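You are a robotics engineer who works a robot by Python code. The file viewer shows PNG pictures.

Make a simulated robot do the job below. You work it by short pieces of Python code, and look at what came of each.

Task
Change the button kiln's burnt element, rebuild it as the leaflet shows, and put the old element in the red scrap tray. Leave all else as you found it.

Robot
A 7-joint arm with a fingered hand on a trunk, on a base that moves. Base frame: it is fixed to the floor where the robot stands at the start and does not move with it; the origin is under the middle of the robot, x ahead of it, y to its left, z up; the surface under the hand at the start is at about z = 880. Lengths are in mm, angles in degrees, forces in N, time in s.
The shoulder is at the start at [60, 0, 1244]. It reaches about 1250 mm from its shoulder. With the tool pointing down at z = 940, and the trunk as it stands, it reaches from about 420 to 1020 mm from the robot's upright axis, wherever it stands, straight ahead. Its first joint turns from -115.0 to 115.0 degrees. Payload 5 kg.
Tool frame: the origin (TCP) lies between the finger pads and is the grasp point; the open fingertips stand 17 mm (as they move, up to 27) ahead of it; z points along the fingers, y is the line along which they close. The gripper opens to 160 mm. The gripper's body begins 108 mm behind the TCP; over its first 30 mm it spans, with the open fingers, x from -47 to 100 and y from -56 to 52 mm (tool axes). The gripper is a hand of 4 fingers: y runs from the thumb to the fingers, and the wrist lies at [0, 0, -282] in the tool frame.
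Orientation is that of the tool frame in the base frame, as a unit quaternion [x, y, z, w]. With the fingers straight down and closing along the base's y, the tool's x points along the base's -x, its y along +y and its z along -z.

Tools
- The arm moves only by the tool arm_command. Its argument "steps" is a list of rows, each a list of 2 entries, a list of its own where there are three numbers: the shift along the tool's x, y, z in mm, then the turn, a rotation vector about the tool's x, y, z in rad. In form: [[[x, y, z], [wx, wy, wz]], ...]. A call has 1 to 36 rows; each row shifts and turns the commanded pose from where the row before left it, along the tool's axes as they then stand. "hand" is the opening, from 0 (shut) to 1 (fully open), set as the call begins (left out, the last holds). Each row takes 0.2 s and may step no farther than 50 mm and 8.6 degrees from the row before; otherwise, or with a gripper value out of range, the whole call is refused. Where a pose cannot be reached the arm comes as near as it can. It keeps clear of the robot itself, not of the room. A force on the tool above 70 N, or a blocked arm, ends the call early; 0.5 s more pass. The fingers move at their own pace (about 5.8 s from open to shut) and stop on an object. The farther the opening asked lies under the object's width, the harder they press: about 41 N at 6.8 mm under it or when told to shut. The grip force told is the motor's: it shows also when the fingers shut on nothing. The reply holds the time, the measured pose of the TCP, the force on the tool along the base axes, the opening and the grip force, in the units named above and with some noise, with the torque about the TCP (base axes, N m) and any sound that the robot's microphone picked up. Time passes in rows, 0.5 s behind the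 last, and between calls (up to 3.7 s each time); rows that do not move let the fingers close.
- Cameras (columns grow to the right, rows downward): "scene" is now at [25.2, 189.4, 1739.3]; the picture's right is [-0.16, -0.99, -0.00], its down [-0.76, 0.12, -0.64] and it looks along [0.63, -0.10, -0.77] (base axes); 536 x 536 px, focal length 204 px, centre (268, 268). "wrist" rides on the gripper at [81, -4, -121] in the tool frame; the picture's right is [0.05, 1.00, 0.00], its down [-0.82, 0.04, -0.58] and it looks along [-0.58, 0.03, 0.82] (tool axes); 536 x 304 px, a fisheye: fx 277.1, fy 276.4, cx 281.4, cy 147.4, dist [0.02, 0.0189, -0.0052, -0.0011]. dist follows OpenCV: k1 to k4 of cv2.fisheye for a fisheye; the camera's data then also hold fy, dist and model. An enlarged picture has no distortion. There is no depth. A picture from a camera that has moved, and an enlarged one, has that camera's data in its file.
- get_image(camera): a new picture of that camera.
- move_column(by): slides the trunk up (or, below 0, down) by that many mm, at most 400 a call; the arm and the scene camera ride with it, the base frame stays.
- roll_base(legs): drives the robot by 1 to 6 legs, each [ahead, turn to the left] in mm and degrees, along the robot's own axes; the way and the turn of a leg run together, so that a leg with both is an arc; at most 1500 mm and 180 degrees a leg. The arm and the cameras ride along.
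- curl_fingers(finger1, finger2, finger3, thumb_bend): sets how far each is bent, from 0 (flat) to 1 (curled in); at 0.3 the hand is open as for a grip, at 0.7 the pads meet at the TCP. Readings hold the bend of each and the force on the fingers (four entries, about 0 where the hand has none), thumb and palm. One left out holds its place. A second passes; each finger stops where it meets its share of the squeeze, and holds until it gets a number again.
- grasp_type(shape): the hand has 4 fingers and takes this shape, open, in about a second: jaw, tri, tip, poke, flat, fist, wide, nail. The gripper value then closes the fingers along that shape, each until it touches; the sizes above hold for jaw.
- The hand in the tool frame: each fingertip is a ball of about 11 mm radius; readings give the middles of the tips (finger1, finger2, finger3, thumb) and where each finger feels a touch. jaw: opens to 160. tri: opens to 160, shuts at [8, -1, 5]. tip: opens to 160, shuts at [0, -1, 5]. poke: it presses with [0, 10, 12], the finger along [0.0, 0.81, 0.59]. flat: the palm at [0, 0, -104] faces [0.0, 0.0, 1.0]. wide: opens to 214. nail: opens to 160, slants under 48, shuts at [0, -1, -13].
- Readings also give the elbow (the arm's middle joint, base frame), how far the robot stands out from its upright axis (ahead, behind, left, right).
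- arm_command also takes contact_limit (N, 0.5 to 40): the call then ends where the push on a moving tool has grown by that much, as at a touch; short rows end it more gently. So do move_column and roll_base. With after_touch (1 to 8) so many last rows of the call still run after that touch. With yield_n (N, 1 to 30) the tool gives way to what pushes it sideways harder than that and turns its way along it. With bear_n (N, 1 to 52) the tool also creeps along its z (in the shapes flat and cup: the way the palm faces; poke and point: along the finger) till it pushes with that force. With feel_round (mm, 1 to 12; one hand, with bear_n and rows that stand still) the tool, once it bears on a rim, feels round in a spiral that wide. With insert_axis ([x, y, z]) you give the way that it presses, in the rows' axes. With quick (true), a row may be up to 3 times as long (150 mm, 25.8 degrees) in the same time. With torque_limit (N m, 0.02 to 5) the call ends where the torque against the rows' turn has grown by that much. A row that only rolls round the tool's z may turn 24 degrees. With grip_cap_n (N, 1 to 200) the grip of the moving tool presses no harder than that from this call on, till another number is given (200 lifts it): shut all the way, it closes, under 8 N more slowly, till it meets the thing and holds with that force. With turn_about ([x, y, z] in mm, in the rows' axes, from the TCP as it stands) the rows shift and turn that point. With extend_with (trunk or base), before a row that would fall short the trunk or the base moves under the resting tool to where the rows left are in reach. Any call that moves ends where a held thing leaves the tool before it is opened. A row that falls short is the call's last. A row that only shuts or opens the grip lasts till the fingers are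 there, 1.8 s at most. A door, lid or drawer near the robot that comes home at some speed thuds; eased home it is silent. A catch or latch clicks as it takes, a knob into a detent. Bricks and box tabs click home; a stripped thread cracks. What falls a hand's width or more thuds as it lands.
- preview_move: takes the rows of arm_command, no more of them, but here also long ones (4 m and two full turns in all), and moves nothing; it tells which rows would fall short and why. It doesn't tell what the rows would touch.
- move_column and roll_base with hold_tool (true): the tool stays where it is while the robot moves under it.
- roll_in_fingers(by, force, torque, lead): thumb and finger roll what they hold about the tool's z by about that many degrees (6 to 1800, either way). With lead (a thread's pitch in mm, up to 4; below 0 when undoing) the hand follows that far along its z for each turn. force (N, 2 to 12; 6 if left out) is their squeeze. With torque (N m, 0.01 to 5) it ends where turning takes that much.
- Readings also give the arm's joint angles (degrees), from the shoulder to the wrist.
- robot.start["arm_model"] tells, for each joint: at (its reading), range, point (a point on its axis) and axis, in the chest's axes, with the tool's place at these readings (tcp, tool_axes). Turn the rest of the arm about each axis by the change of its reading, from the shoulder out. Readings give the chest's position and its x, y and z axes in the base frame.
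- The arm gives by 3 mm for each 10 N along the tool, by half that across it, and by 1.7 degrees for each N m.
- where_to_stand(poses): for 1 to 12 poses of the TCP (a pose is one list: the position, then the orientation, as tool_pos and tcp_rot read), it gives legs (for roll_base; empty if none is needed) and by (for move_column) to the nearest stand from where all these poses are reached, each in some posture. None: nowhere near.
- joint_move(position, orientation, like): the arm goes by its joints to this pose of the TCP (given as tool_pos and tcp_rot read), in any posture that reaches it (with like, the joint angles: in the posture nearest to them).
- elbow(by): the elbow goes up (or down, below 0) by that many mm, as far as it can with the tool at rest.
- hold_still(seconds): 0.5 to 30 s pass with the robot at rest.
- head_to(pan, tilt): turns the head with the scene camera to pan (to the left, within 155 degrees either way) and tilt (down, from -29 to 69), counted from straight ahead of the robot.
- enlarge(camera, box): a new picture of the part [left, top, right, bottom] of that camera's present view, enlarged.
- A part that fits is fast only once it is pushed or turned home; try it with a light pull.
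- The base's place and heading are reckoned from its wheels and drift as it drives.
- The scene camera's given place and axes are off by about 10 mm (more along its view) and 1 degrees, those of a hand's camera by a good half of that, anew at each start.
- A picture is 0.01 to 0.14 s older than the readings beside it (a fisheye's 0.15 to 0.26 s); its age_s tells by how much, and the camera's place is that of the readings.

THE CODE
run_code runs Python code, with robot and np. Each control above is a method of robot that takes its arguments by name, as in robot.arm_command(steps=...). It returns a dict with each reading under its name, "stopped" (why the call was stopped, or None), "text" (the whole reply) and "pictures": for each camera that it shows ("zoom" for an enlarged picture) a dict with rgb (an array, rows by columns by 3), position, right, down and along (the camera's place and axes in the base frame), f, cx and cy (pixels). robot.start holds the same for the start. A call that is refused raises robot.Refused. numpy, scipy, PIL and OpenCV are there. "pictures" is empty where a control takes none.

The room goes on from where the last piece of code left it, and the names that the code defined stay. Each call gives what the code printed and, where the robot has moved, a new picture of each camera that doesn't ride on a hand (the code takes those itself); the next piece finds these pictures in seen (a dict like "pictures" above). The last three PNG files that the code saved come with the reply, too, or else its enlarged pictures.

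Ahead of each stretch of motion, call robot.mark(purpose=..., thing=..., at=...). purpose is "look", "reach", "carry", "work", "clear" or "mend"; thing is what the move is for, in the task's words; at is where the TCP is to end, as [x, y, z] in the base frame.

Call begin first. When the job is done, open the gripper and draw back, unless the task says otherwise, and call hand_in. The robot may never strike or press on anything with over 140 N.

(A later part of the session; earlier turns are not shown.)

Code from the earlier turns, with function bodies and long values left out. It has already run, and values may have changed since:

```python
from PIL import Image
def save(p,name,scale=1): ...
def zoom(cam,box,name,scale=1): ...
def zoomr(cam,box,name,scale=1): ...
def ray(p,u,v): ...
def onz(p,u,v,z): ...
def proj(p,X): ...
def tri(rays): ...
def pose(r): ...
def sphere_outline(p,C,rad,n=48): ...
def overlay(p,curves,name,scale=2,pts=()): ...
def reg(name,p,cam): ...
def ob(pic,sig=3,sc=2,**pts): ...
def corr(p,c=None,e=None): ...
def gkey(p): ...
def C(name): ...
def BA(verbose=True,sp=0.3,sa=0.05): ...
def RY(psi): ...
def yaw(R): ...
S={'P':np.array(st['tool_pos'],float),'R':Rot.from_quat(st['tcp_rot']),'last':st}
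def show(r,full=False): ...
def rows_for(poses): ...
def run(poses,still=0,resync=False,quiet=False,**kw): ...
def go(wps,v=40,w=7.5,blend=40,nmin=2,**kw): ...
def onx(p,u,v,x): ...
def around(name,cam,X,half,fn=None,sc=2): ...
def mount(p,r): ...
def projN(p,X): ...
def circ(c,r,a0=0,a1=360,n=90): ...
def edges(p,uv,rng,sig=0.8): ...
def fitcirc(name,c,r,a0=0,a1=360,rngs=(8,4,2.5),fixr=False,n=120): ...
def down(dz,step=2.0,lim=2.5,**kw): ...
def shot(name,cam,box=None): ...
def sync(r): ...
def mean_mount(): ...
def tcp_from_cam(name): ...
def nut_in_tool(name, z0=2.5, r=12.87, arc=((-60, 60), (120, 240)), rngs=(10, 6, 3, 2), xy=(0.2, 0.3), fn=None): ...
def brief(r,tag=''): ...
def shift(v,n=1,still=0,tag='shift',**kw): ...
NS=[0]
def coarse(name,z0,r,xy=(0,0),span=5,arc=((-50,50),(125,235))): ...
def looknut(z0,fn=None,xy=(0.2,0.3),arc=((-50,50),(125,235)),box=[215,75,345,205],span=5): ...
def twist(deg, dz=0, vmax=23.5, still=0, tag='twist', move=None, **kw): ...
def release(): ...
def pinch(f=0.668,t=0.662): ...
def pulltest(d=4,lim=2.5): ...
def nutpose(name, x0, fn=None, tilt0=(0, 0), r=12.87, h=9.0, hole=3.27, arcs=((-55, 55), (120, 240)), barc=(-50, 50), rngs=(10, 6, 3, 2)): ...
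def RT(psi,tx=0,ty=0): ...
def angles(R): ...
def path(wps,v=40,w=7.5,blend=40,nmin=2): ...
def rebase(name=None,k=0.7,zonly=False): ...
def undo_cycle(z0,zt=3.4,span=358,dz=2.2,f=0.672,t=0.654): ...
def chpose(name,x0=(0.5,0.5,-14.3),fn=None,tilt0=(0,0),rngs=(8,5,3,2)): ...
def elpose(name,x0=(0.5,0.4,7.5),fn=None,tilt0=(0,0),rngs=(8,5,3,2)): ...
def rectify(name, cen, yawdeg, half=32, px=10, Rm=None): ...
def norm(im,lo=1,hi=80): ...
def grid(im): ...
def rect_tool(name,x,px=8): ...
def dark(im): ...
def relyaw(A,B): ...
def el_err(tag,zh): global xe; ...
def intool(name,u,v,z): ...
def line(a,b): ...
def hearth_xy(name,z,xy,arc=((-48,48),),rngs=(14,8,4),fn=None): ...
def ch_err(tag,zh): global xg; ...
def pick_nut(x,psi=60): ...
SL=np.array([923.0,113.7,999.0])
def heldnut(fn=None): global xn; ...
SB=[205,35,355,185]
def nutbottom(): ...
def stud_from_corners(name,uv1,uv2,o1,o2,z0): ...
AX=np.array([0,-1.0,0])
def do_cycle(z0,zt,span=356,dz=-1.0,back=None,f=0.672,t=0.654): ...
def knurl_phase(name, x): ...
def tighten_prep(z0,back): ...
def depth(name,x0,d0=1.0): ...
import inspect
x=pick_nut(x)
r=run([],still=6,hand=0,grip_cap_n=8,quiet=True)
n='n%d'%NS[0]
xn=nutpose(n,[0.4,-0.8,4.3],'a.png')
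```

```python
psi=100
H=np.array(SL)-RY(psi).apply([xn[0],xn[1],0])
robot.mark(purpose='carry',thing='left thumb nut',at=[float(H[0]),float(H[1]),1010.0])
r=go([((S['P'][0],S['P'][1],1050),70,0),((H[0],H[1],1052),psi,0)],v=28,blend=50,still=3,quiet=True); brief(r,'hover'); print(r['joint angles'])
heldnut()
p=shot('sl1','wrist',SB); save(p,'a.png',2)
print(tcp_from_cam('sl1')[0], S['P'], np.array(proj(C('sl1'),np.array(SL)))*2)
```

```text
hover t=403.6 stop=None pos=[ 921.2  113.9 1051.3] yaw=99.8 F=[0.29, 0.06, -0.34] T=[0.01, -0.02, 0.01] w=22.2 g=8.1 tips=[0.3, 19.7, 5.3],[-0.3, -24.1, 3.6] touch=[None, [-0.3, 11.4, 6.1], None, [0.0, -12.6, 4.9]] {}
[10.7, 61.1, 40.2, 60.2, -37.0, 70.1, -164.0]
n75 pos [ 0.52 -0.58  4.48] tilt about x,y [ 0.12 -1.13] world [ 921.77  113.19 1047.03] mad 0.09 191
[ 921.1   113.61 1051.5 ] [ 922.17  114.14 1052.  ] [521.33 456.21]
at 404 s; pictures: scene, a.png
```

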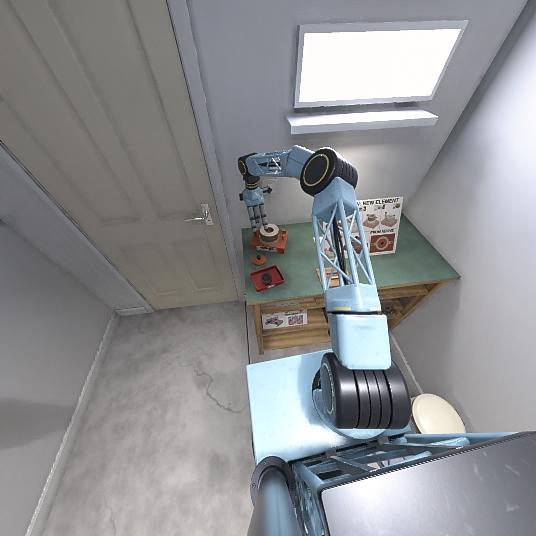

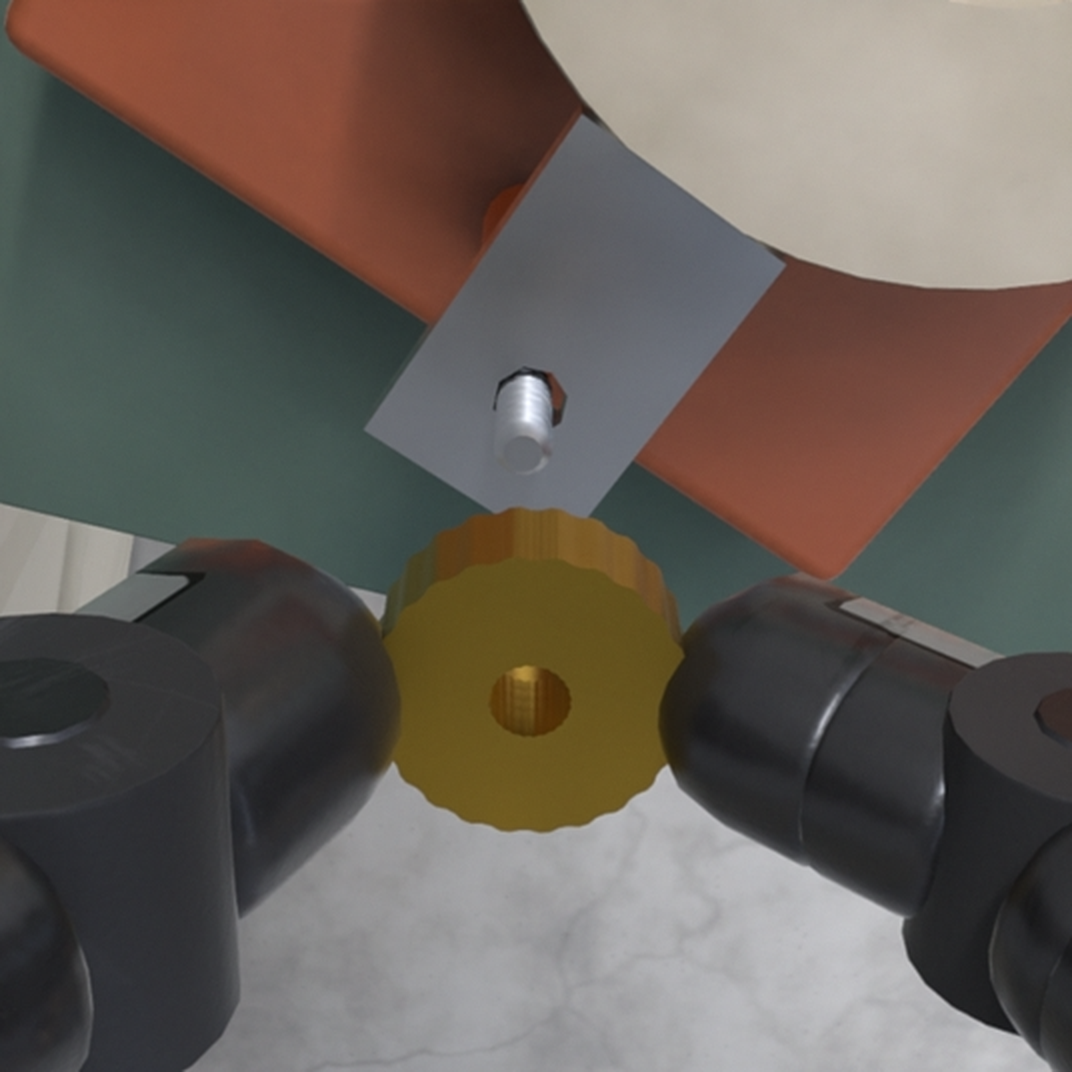

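```python
from PIL import ImageDraw
def crops(name,pts,fn,h=40,sc=6):
    im=Image.fromarray(C(name)['rgb']); im=im.resize((im.width*2,im.height*2),Image.LANCZOS)
    out=Image.new('RGB',(2*h*sc*len(pts),2*h*sc))
    for i,(u,v) in enumerate(pts):
        u0,v0=int(round(u))-h,int(round(v))-h
        c=im.crop((u0,v0,u0+2*h,v0+2*h)).resize((2*h*sc,2*h*sc),Image.BICUBIC); d=ImageDraw.Draw(c)
        a,b=(u-u0)*sc,(v-v0)*sc; d.line([(a-12,b),(a+12,b)],fill=(255,0,255)); d.line([(a,b-12),(a,b+12)],fill=(255,0,255))
        out.paste(c,(2*h*sc*i,0))
    out.save(fn)
pts=[(521.5,453.5),(582,114),(786,264),(364,430)]
crops('sl1',pts,'a.png',sc=4)
zs=tcp_from_cam('sl1')[0][2]-999
st_=intool('sl1',*pts[0],zs); c1=intool('sl1',*pts[1],zs+13); c2=intool('sl1',*pts[2],zs+13); c3=intool('sl1',*pts[3],zs+13)
print(zs,st_,c1,c2,c3,np.linalg.norm(c1-c2),np.linalg.norm(c1-c3)); nb=nutbottom(); print(nb)
print('hole',intool('sl1',531,400,zs+13))
shot('sl1w','wrist',[200,0,460,260])
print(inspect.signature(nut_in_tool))
```

```text
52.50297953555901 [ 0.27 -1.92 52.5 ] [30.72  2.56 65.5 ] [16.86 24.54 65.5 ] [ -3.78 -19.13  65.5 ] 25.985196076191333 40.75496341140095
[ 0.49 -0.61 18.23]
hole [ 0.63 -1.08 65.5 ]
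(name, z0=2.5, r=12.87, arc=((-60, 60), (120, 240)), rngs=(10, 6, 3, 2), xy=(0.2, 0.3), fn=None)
at 404 s; pictures: a.png
```

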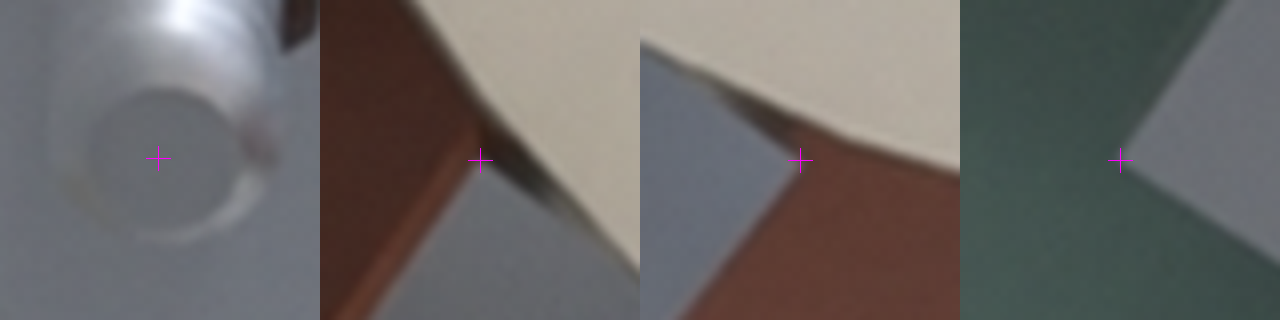

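```python
st_=intool('sl1',522.2,453.5,zs)
mv=st_-nb-np.array([0,0,3.2]); print(mv)
tgt=S['P']+S['R'].apply(mv)
r=go([(tgt,psi,0)],v=9,still=3,quiet=True); brief(r,'over')
heldnut(); p=shot('sl2','wrist',SB); save(p,'a.png',2)
P2,R2=tcp_from_cam('sl2')
print(P2,[np.array(proj(p,P2+R2.apply(c-mv)))*2 for c in (c1,c2,c3)])
```

```text
[-0.21 -1.24 31.08]
over t=405.5 stop=None pos=[ 923.9  114.6 1021.3] yaw=99.8 F=[0.11, 0.01, -0.46] T=[0.02, 0.02, -0.02] w=22.1 g=8.7 tips=[0.3, 19.7, 5.3],[-0.3, -24.1, 3.6] touch=[None, [0.5, 12.0, 5.9], None, [-0.5, -13.0, 4.6]] {}
n76 pos [ 0.51 -0.57  4.54] tilt about x,y [ 0.26 -1.28] world [ 923.94  116.2  1015.42] mad 0.10 177
[ 923.29  116.62 1019.96] [array([604.83, 243.22]), array([837.96, 409.1 ]), array([353.22, 589.82])]
at 406 s; pictures: scene, a.png
```

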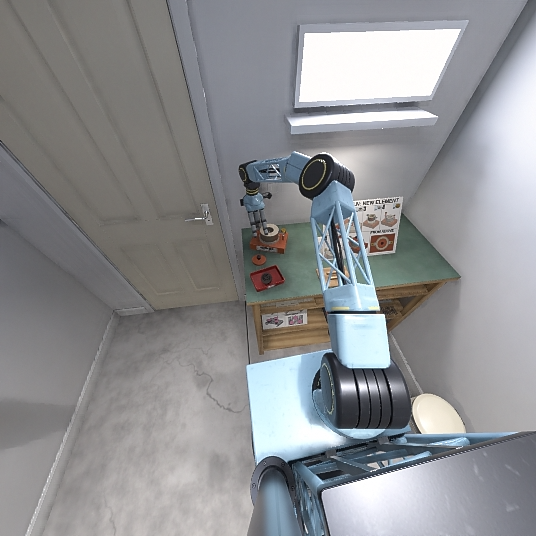

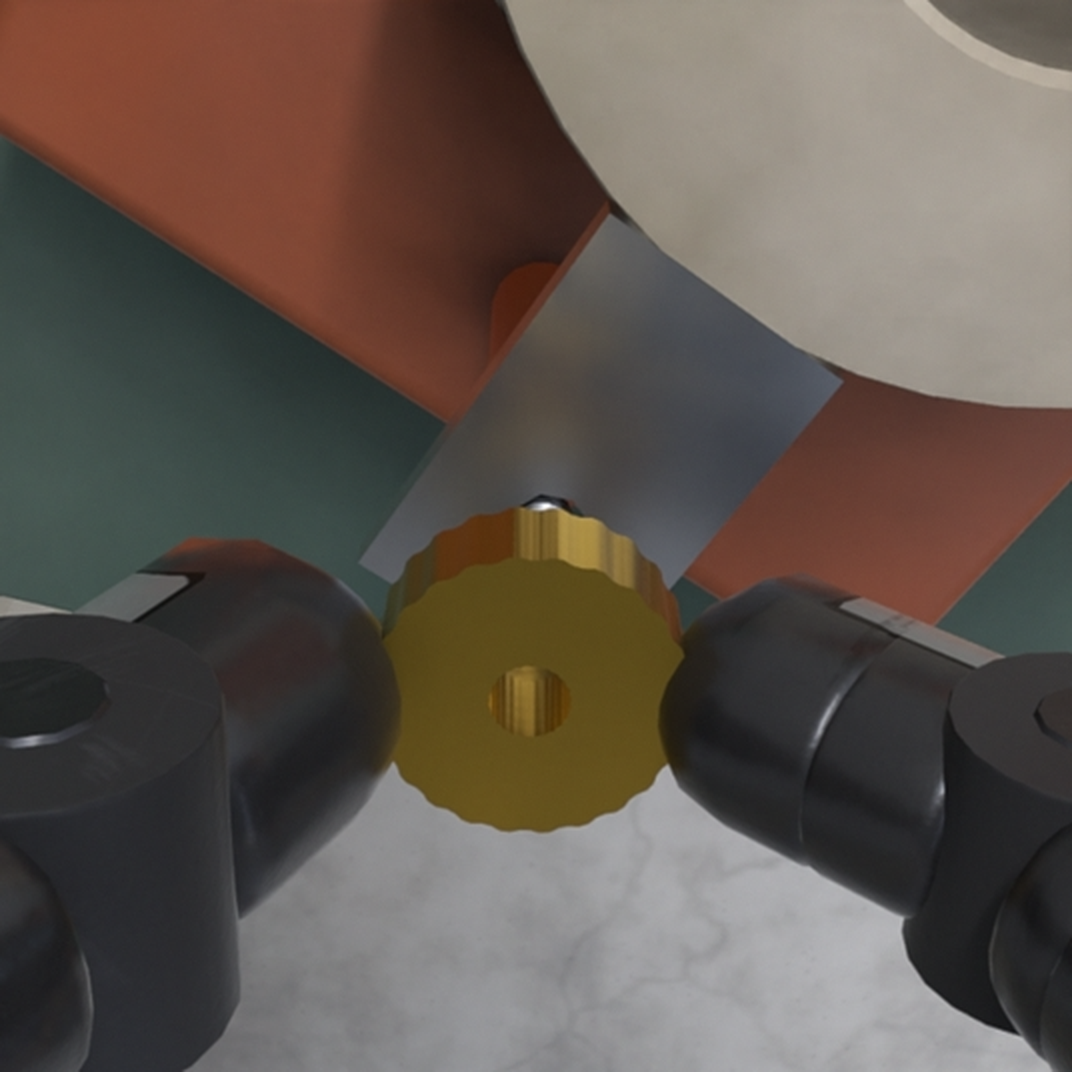

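```python
p=shot('sl3','wrist',SB); save(p,'a.png',2)
print(tcp_from_cam('sl3')[0], S['P'], S['last']['joint angles'], S['last'].get('chest'))
for n in ['sl1','sl2','sl3']:
    print(n,tcp_from_cam(n)[0],np.degrees((RY(100).inv()*tcp_from_cam(n)[1]).as_rotvec()))
pts=[(611,213),(844,381),(358,562)]
crops('sl2',pts,'b.png',sc=4)
print(stud_from_corners('sl2',pts[0],pts[1],c1-st_,c2-st_,34.2))
print(stud_from_corners('sl2',pts[2],pts[1],c3-st_,c2-st_,34.2))
print(nutbottom())
print(S['last']['text'])
```

```text
[ 923.29  116.62 1019.96] [ 923.36  114.56 1020.92] [10.4, 62.9, 39.4, 60.5, -37.6, 68.0, -163.7] None
sl1 [ 921.1   113.61 1051.5 ] [-0.06  0.28  0.07]
sl2 [ 923.29  116.62 1019.96] [-0.05  0.1   0.17]
sl3 [ 923.29  116.62 1019.96] [-0.05  0.1   0.17]
[ 0.35  0.14 21.63]
[ 0.34  0.13 21.82]
[ 0.45 -0.63 18.29]
t: 405.5
tool_pos: [923.9, 114.6, 1021.3]
tcp_rot: [0.765, -0.644, 0.001, 0.0]
contact_force: [0.6, 0.0, 0.3]
mean force: [0.11, 0.01, -0.46]
wrist_torque: [0.02, 0.02, -0.02]
grip_width: 22.1
grasp_force: 8.7
shape: tip
bend: [0.19, 0.65, 0.27, 0.64]
finger forces: [0.1, 5.9, 0.0, 0.0, 6.0, 0.0]
fingertips: [[30.4, 101.5, 2.8], [0.3, 19.7, 5.3], [-30.0, 94.3, 4.0], [-0.3, -24.1, 3.6]]
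touch: [-, [0.5, 12.0, 5.9], -, [-0.5, -13.0, 4.6]]
joint angles: [10.4, 62.9, 39.4, 60.5, -37.6, 68.0, -163.7]
elbow: [519.4, -57.3, 1442.4]
joints allow a turn about the tool's z of: [360.0, -10.0]
trunk travel left (down, up): [-601.0, 389.0]
robot x, y, heading: [-0.9, 0.2, -0.0]
stands out: [1004.0, 310.0, 350.0, 350.0]
chest position: [-0.0, 0.4, 1246.0]
chest axes: [[1.0, 0.0, -0.0002], [0.0, 1.0, -0.0001], [0.0002, 0.0001, 1.0]]
head pan, tilt: [-9.2, 50.4]
at 406 s; pictures: a.png, b.png
```

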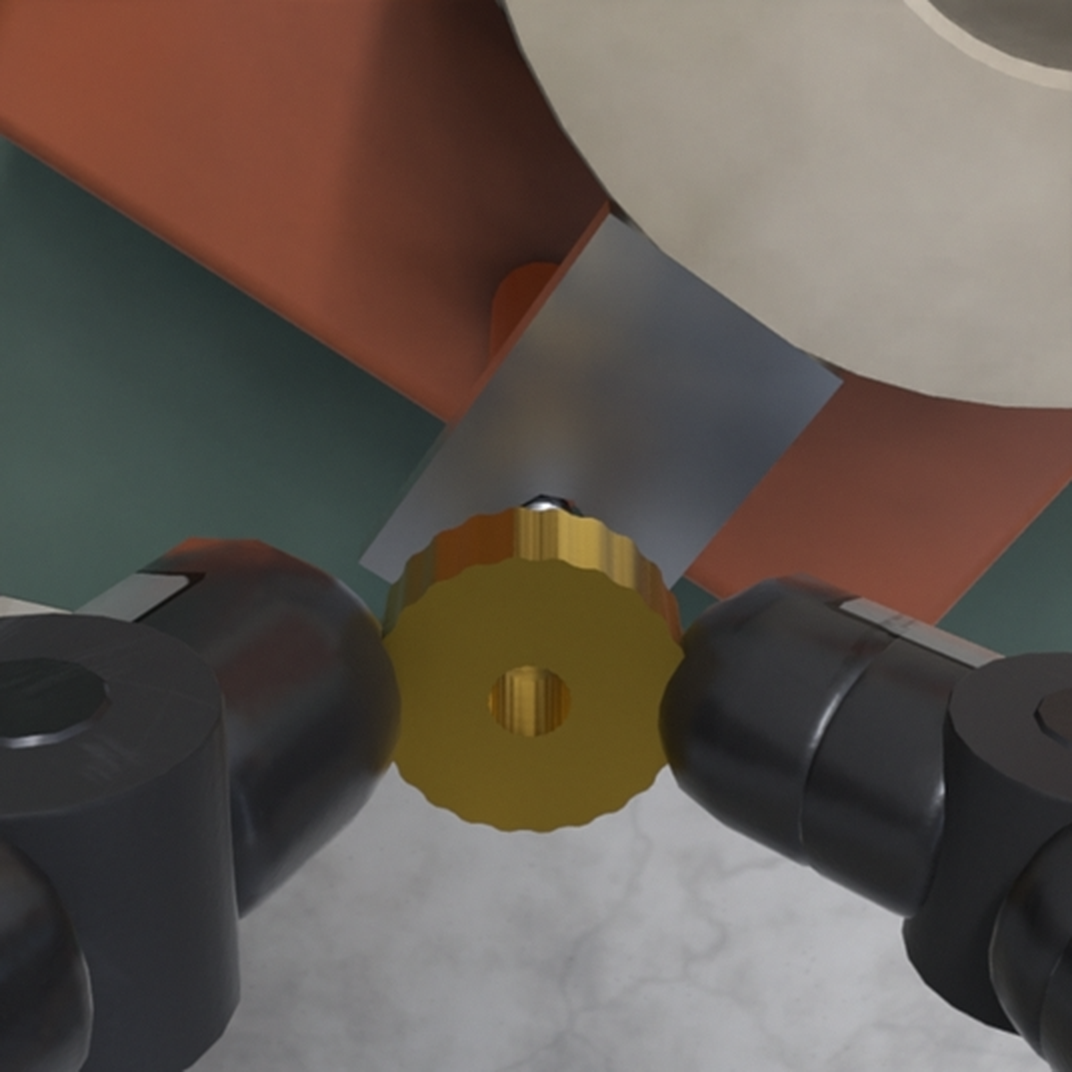

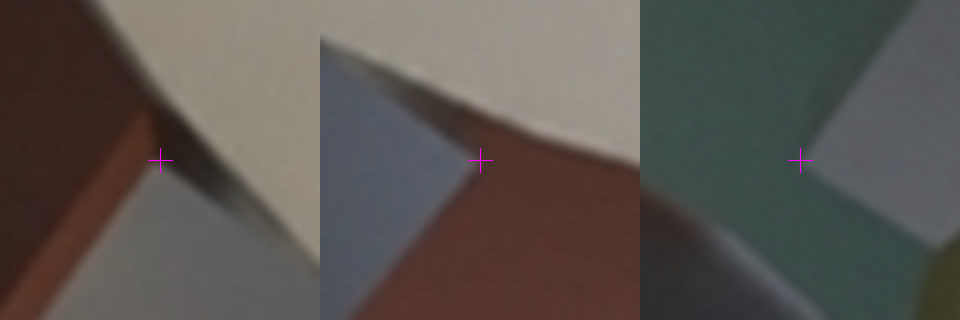

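```python
P0=S['P']+S['R'].apply([-0.1,0.6,0])
r=run([(P0+np.array([0,0,-(i+0.5)]),S['R']) for i in range(15)],contact_limit=2.5,quiet=True); brief(r,'feed'); print(r['finger forces'],r.get('heard'))
heldnut('a.png'); print(S['P'])
```

```text
feed t=409.0 stop=stopped in row 15: the force on the tool changed by as much as was asked; the commanded pose now lies on the row's line, as far along as the tool got pos=[ 923.4  113.3 1008.3] yaw=99.8 F=[-0.5, -0.8, 1.6] T=[-0.01, -0.02, -0.02] w=22.2 g=7.6 tips=[0.3, 19.7, 5.3],[-0.3, -24.1, 3.6] touch=[None, [-0.5, 12.0, 6.4], None, [0.3, -12.6, 3.5]] {}
[0.0, 6.7, 0.1, 0.0, 6.4, 0.1] None
n77 pos [ 0.56 -0.34  4.05] tilt about x,y [ 0.21 -0.39] world [ 921.45  113.64 1003.37] mad 0.10 190
[ 922.75  114.56 1008.3 ]
at 409 s; pictures: scene, a.png
```

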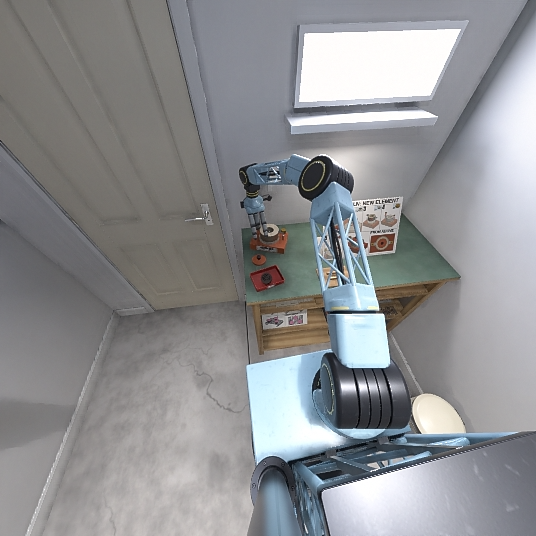

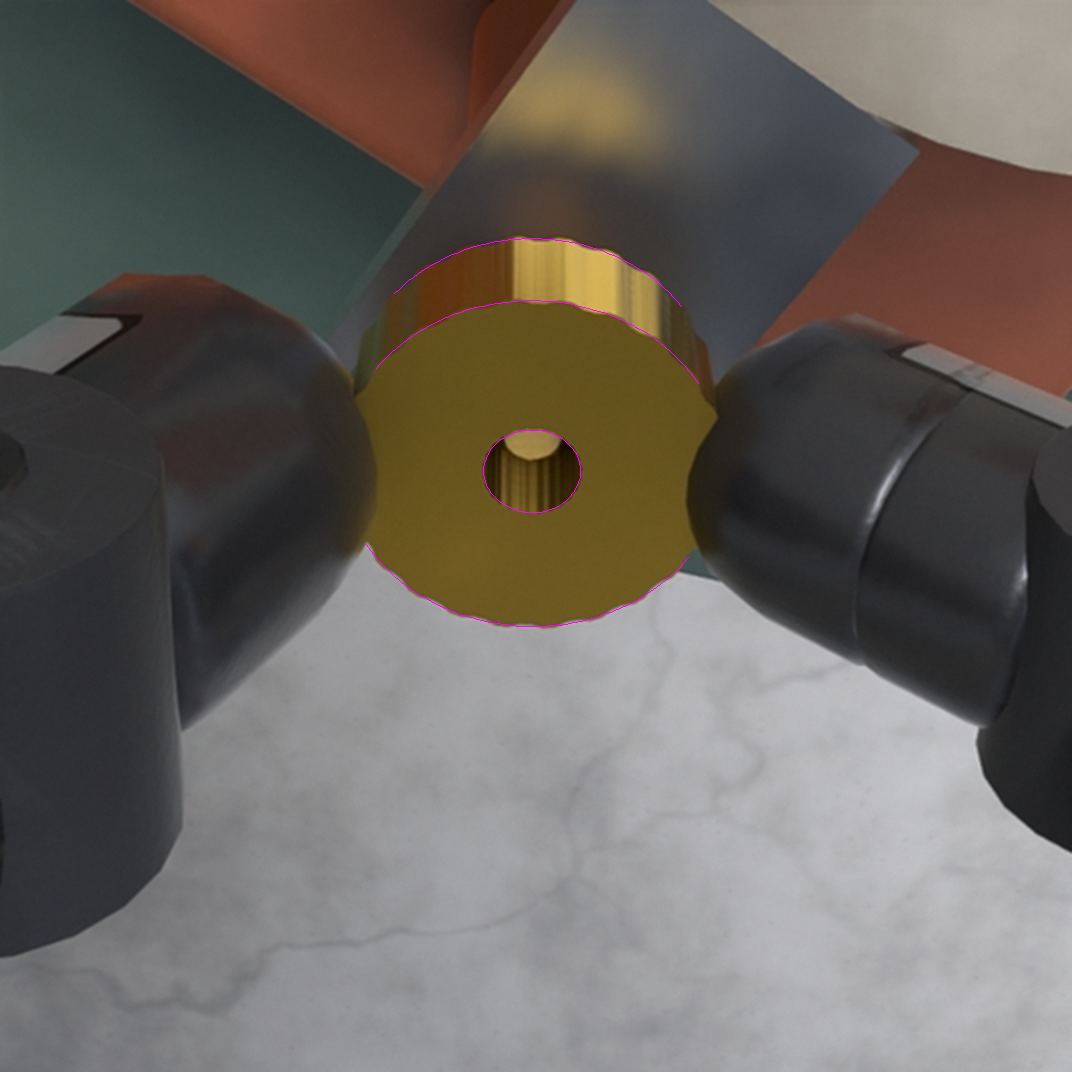

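```python
print(depth('n%d'%NS[0],xn[:3],5.0))
robot.mark(purpose='work',thing='left thumb nut',at=[float(S['P'][0]),float(S['P'][1]),1004.0])
AX=np.array([0.3,-1.6,0])
r=twist(-356,dz=-1.2,move=[0,0,0.4],still=2,contact_limit=9,torque_limit=0.15); print(r['joint angles'],r['finger forces'],r.get('heard'))
AX=np.array([0,-1.0,0])
heldnut('a.png'); print(depth('n%d'%NS[0],xn[:3],4.0))
```

```text
(4.774, 1.96, (24, 3.0))
twist t=413.6 stop=None pos=[ 924.2  114.1 1006.4] yaw=103.8 F=[-0.54, -1.31, 2.23] T=[0.02, 0.06, 0.04] w=21.3 g=8.4 tips=[0.3, 21.3, 5.4],[0.1, -23.5, 5.3] touch=[None, [0.9, 11.9, 6.3], None, [0.3, -13.2, 4.5]] {}
[-22.5, 62.0, -32.1, 60.5, 30.9, 65.4, 158.0] [0.0, 7.2, 0.0, 0.1, 7.1, 0.0] None
n78 pos [0.32 0.04 3.82] tilt about x,y [-0.04 -0.37] world [ 922.65  114.04 1003.13] mad 0.09 189
(3.824, 1.98, (24, -4.9))
at 414 s; pictures: scene, a.png
```

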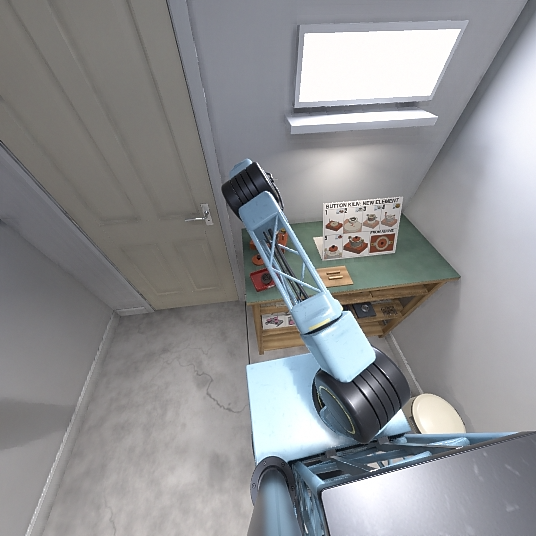

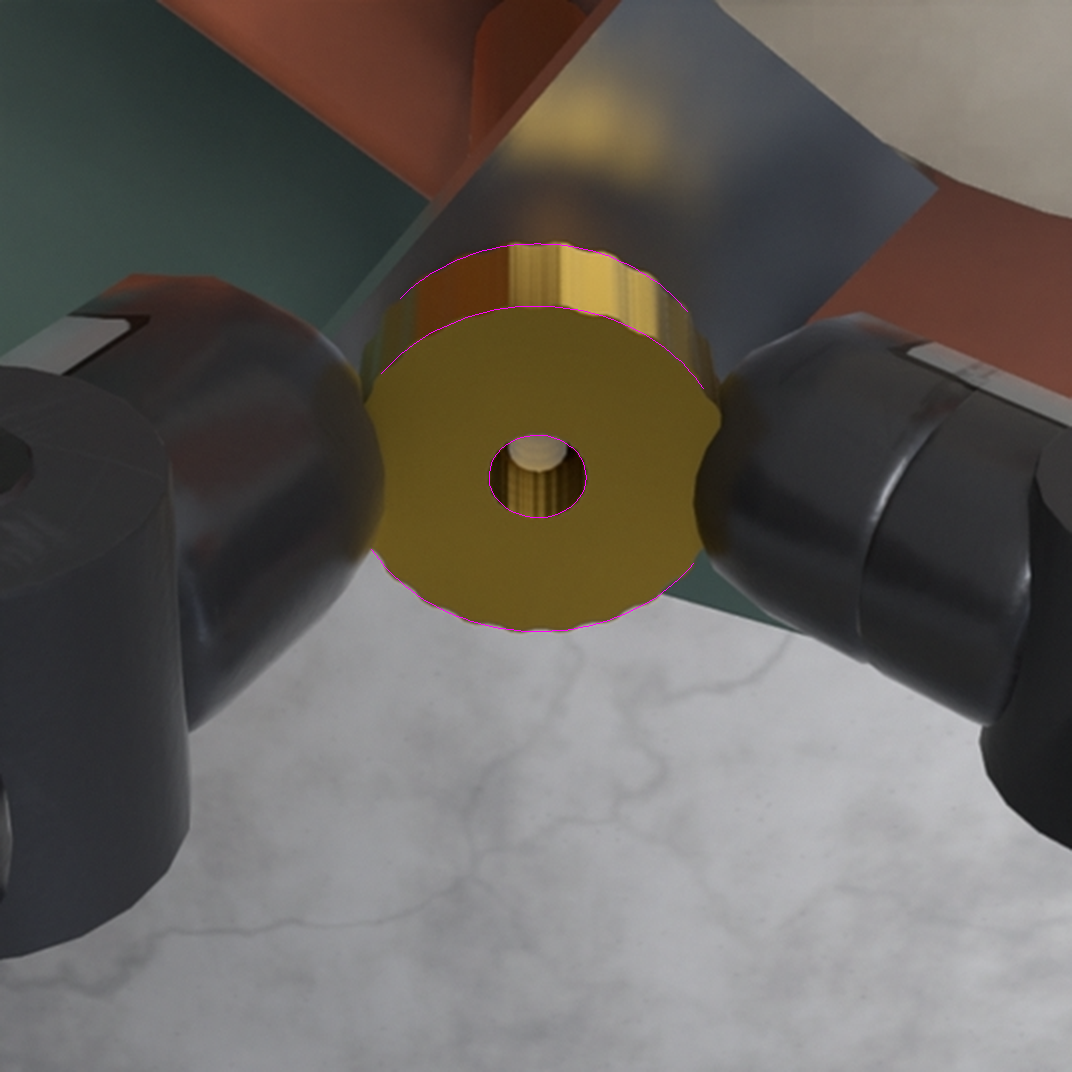

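```python
out=do_cycle(3.8,5.0)
if out: r,x=out; print(depth('n%d'%NS[0],x,3.0))
```

```text
n79 in tool [1.1  0.25 2.39] world [ 923.7   113.98 1003.2 ] mad 0.12 115
back t=419.3 stop=None pos=[ 922.2  112.6 1007.8] yaw=100.2 F=[0.0, -0.23, 0.14] T=[0.02, 0.0, -0.03] w=121.6 g=0.2 tips=[0.6, 28.4, 6.1],[0.1, -30.0, 3.8] touch=None {}
n80 in tool [ 0.6  -0.5   4.45] world [ 922.97  112.24 1003.71] mad 0.11 104
pinch t=420.6 stop=None pos=[ 922.7  112.7 1007.8] yaw=100.1 F=[0.98, 0.11, 0.31] T=[0.04, 0.02, -0.02] w=114.4 g=6.8 tips=[-0.3, 20.6, 7.7],[-0.1, -23.2, 3.7] touch=[None, [-0.3, 12.1, 7.9], None, [0.7, -13.4, 5.3]] {}
    [0.0, 6.1, 0.1, 0.0, 7.8, 0.0] [0.18, 0.65, 0.27, 0.65]
twist t=425.1 stop=None pos=[ 922.7  112.5 1007.1] yaw=104.0 F=[2.39, 1.0, -0.02] T=[0.01, 0.0, 0.02] w=113.9 g=7.3 tips=[-0.3, 20.6, 7.7],[-0.1, -22.8, 3.0] touch=[None, [-1.8, 12.9, 8.2], None, [1.1, -13.2, 6.3]] {}
[-22.2, 61.8, -31.8, 60.5, 30.7, 65.5, 157.9] [0.0, 5.9, 0.0, 0.0, 8.7, 0.0] None
n81 in tool [0.26 0.11 5.45] world [ 922.91  113.35 1002.64] mad 0.10 106
(2.898, 1.98, (24, -1.2))
at 425 s; pictures: scene, a.png, b.png
```

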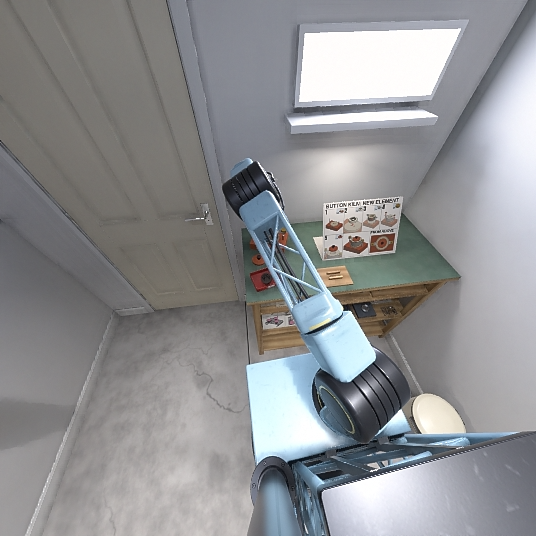

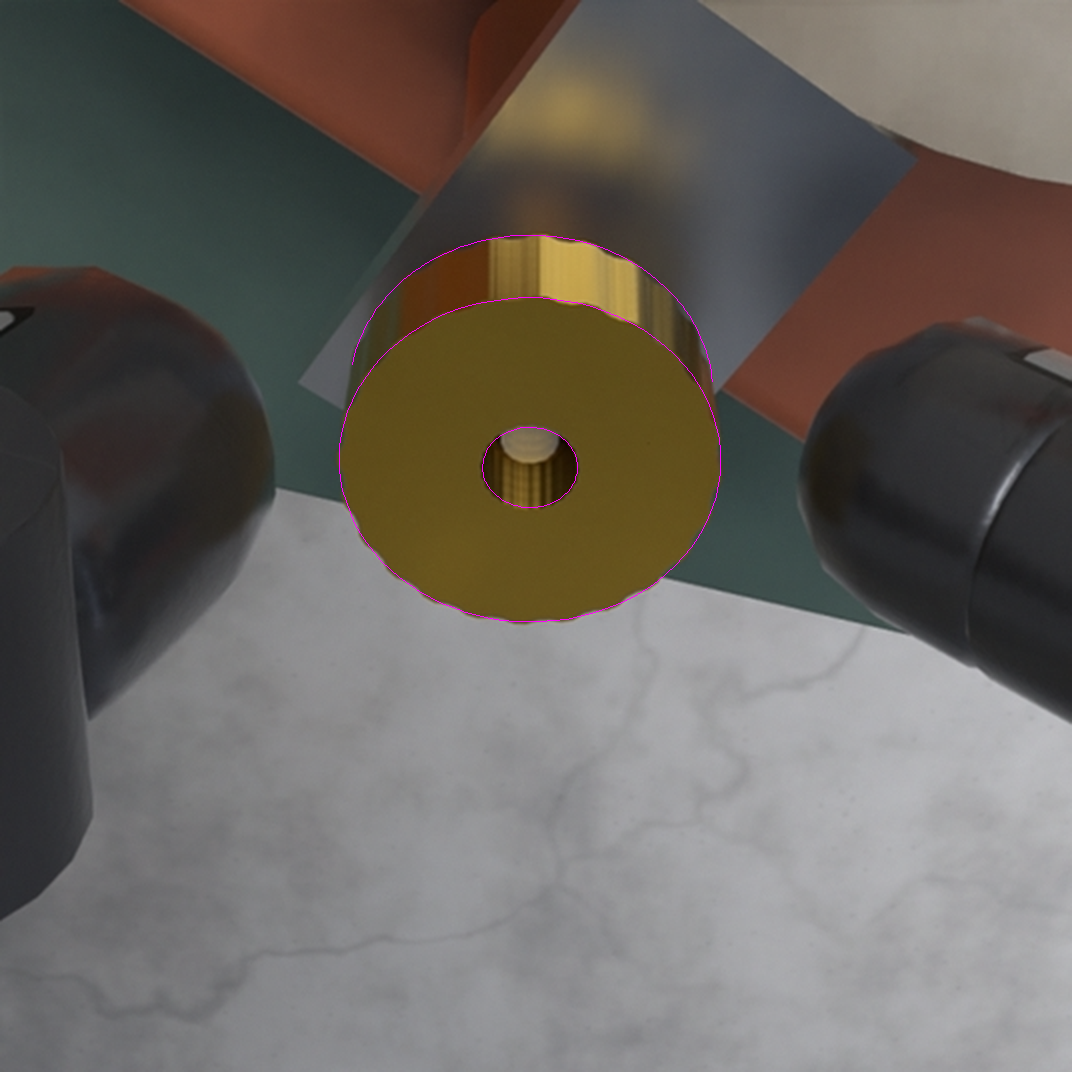

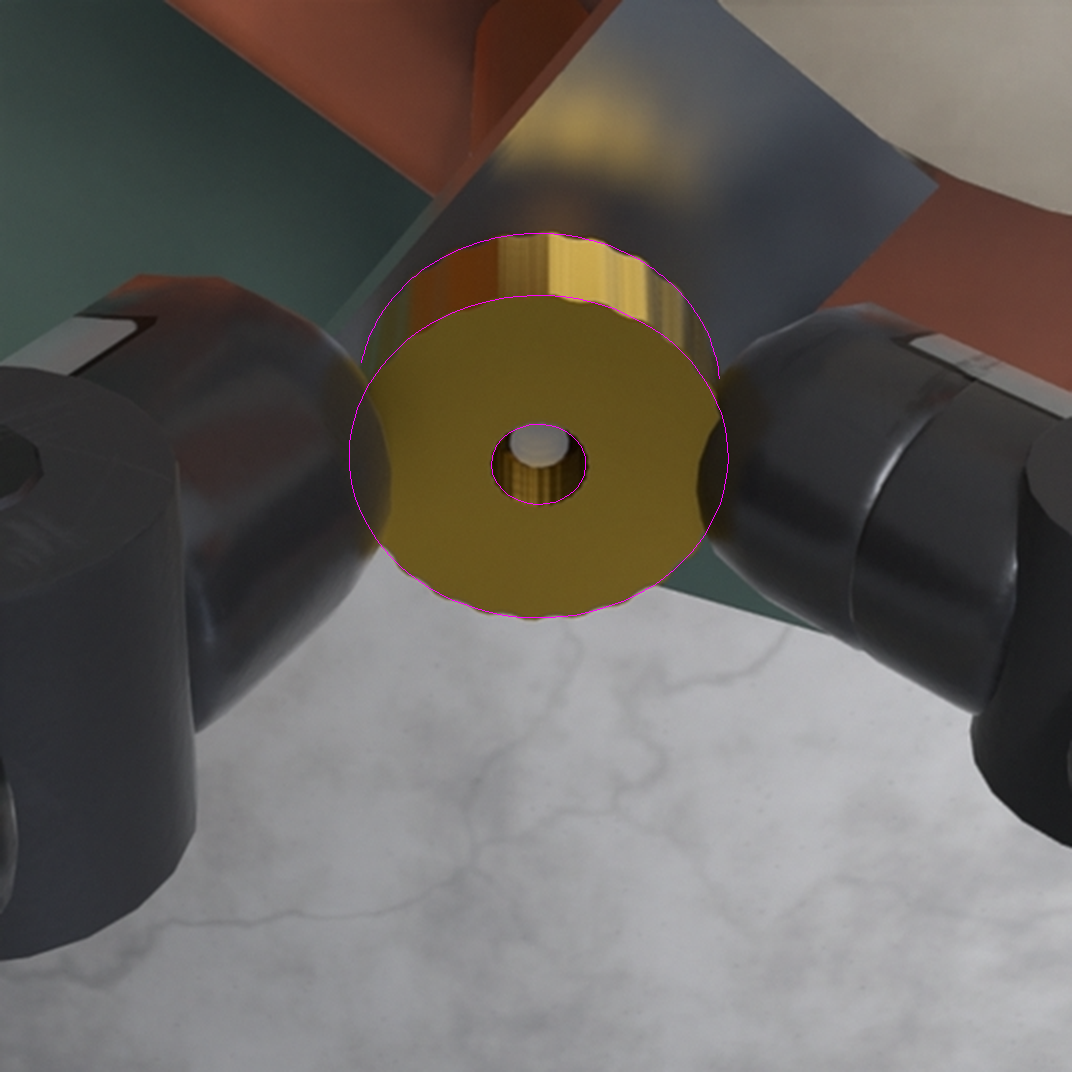

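```python
out=do_cycle(5.2,5.4)
if out: r,x=out; print(depth('n%d'%NS[0],x,2.0))
```

```text
n82 in tool [0.47 0.09 5.06] world [ 923.05  113.31 1002.81] mad 0.11 103
back t=430.4 stop=None pos=[ 922.7  111.9 1006.8] yaw=100.1 F=[0.51, -0.08, -0.18] T=[0.02, 0.01, -0.01] w=116.5 g=0.1 tips=[-1.0, 28.4, 6.9],[1.0, -30.7, 3.6] touch=None {}
n83 in tool [ 0.7  -1.02  5.48] world [ 922.99  112.12 1002.08] mad 0.10 106
pinch t=431.7 stop=None pos=[ 924.   113.4 1007.5] yaw=100.1 F=[1.4, 0.42, 0.79] T=[-0.02, 0.04, 0.05] w=109.0 g=7.0 tips=[0.2, 21.5, 7.2],[0.5, -23.4, 4.1] touch=[None, [-1.0, 13.3, 7.8], None, [0.3, -13.8, 6.3]] {}
    [0.1, 5.9, 0.1, 0.0, 8.5, 0.1] [0.22, 0.64, 0.27, 0.65]
twist t=436.2 stop=None pos=[ 922.   113.6 1006.2] yaw=104.0 F=[1.96, 0.15, 1.81] T=[0.05, -0.01, 0.03] w=109.6 g=6.8 tips=[-0.3, 19.9, 7.7],[-0.7, -23.2, 3.4] touch=[None, [-1.7, 12.3, 7.6], None, [0.6, -13.9, 6.0]] {}
[-22.4, 61.8, -31.9, 60.8, 30.9, 65.2, 157.8] [0.1, 5.2, 0.1, 0.0, 8.1, 0.1] None
n84 in tool [-0.05 -0.42  5.15] world [ 922.12  113.61 1001.76] mad 0.13 112
(1.995, 2.01, (24, 1.4))
at 436 s; pictures: scene, a.png, b.png
```

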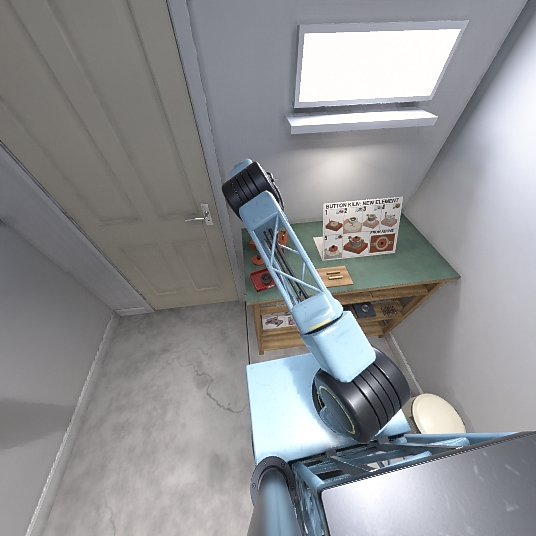

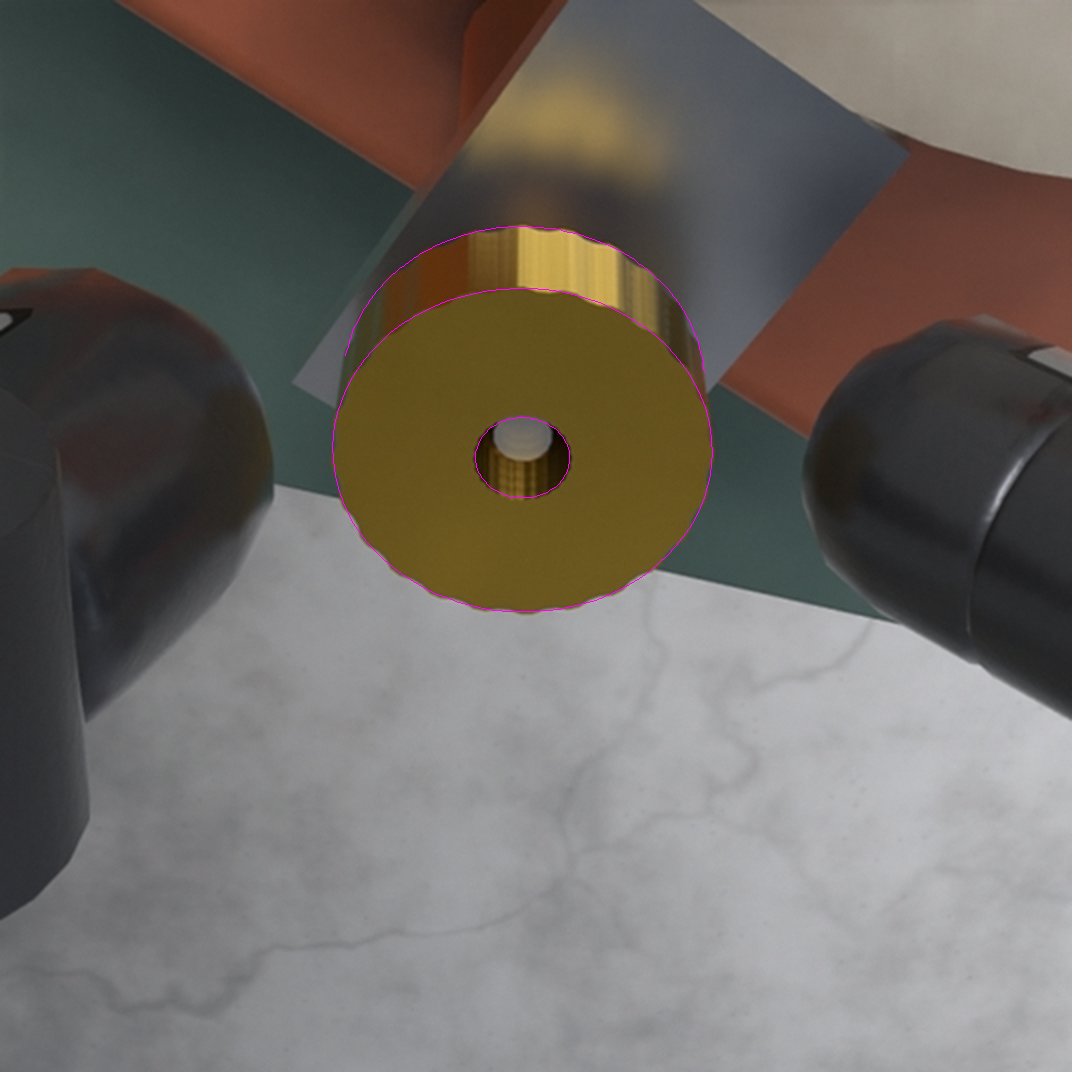

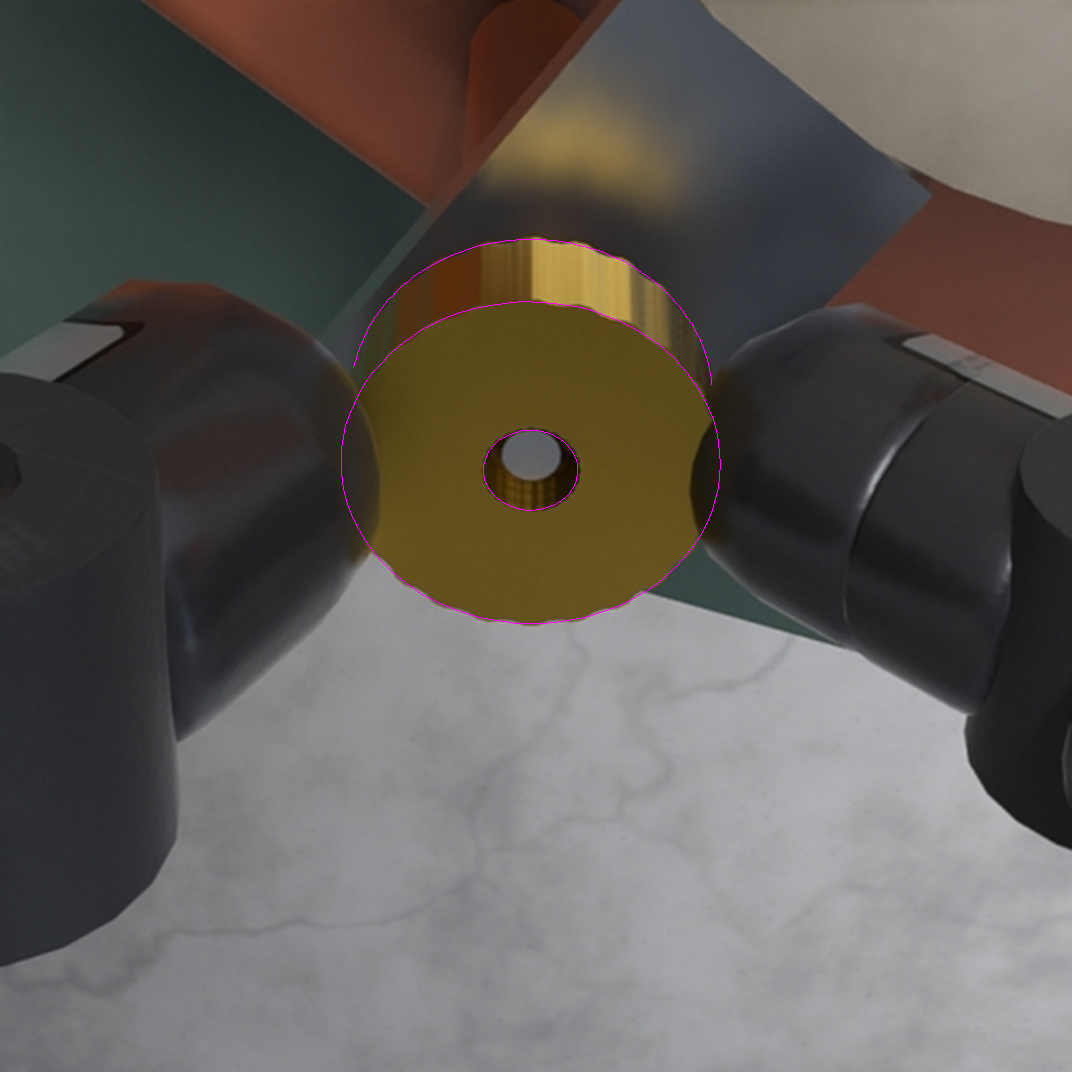

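```python
out=do_cycle(5.0,6.0,dz=-0.6)
if out: r,x=out; print(depth('n%d'%NS[0],x,1.0))
```

```text
n85 in tool [-0.08 -1.42  4.48] world [ 922.85  114.31 1000.32] mad 0.10 104
back t=442.0 stop=None pos=[ 923.1  112.3 1007.5] yaw=100.1 F=[0.09, 0.13, -0.15] T=[-0.01, -0.02, 0.02] w=117.0 g=0.0 tips=[-0.5, 27.8, 5.6],[0.1, -29.8, 4.8] touch=None {}
n86 in tool [-0.33  0.35  5.73] world [ 922.08  114.   1001.99] mad 0.12 109
pinch t=443.2 stop=None pos=[ 923.2  112.8 1008.2] yaw=100.0 F=[0.05, -0.11, 0.48] T=[0.01, 0.0, 0.02] w=109.8 g=6.8 tips=[0.0, 20.6, 8.5],[-0.3, -23.2, 4.7] touch=[None, [-0.5, 13.7, 7.6], None, [0.9, -12.6, 7.3]] {}
    [0.1, 5.9, 0.0, 0.0, 6.5, 0.0] [0.23, 0.64, 0.27, 0.66]
twist t=447.8 stop=None pos=[ 923.1  111.5 1008.1] yaw=103.8 F=[-1.67, -2.96, 1.47] T=[-0.03, 0.01, 0.05] w=110.4 g=5.2 tips=[0.0, 19.9, 6.6],[-0.3, -23.2, 4.7] touch=[None, [-0.7, 11.8, 7.8], None, [-0.7, -13.3, 8.9]] {}
[-22.3, 61.7, -31.9, 60.8, 30.8, 65.2, 158.1] [0.1, 5.7, 0.0, 0.0, 4.8, 0.1] None
n87 in tool [-1.5  -0.56  7.86] world [ 921.95  114.48 1001.08] mad 0.12 114
(1.029, 2.02, (24, -6.6))
at 448 s; pictures: scene, a.png, b.png
```

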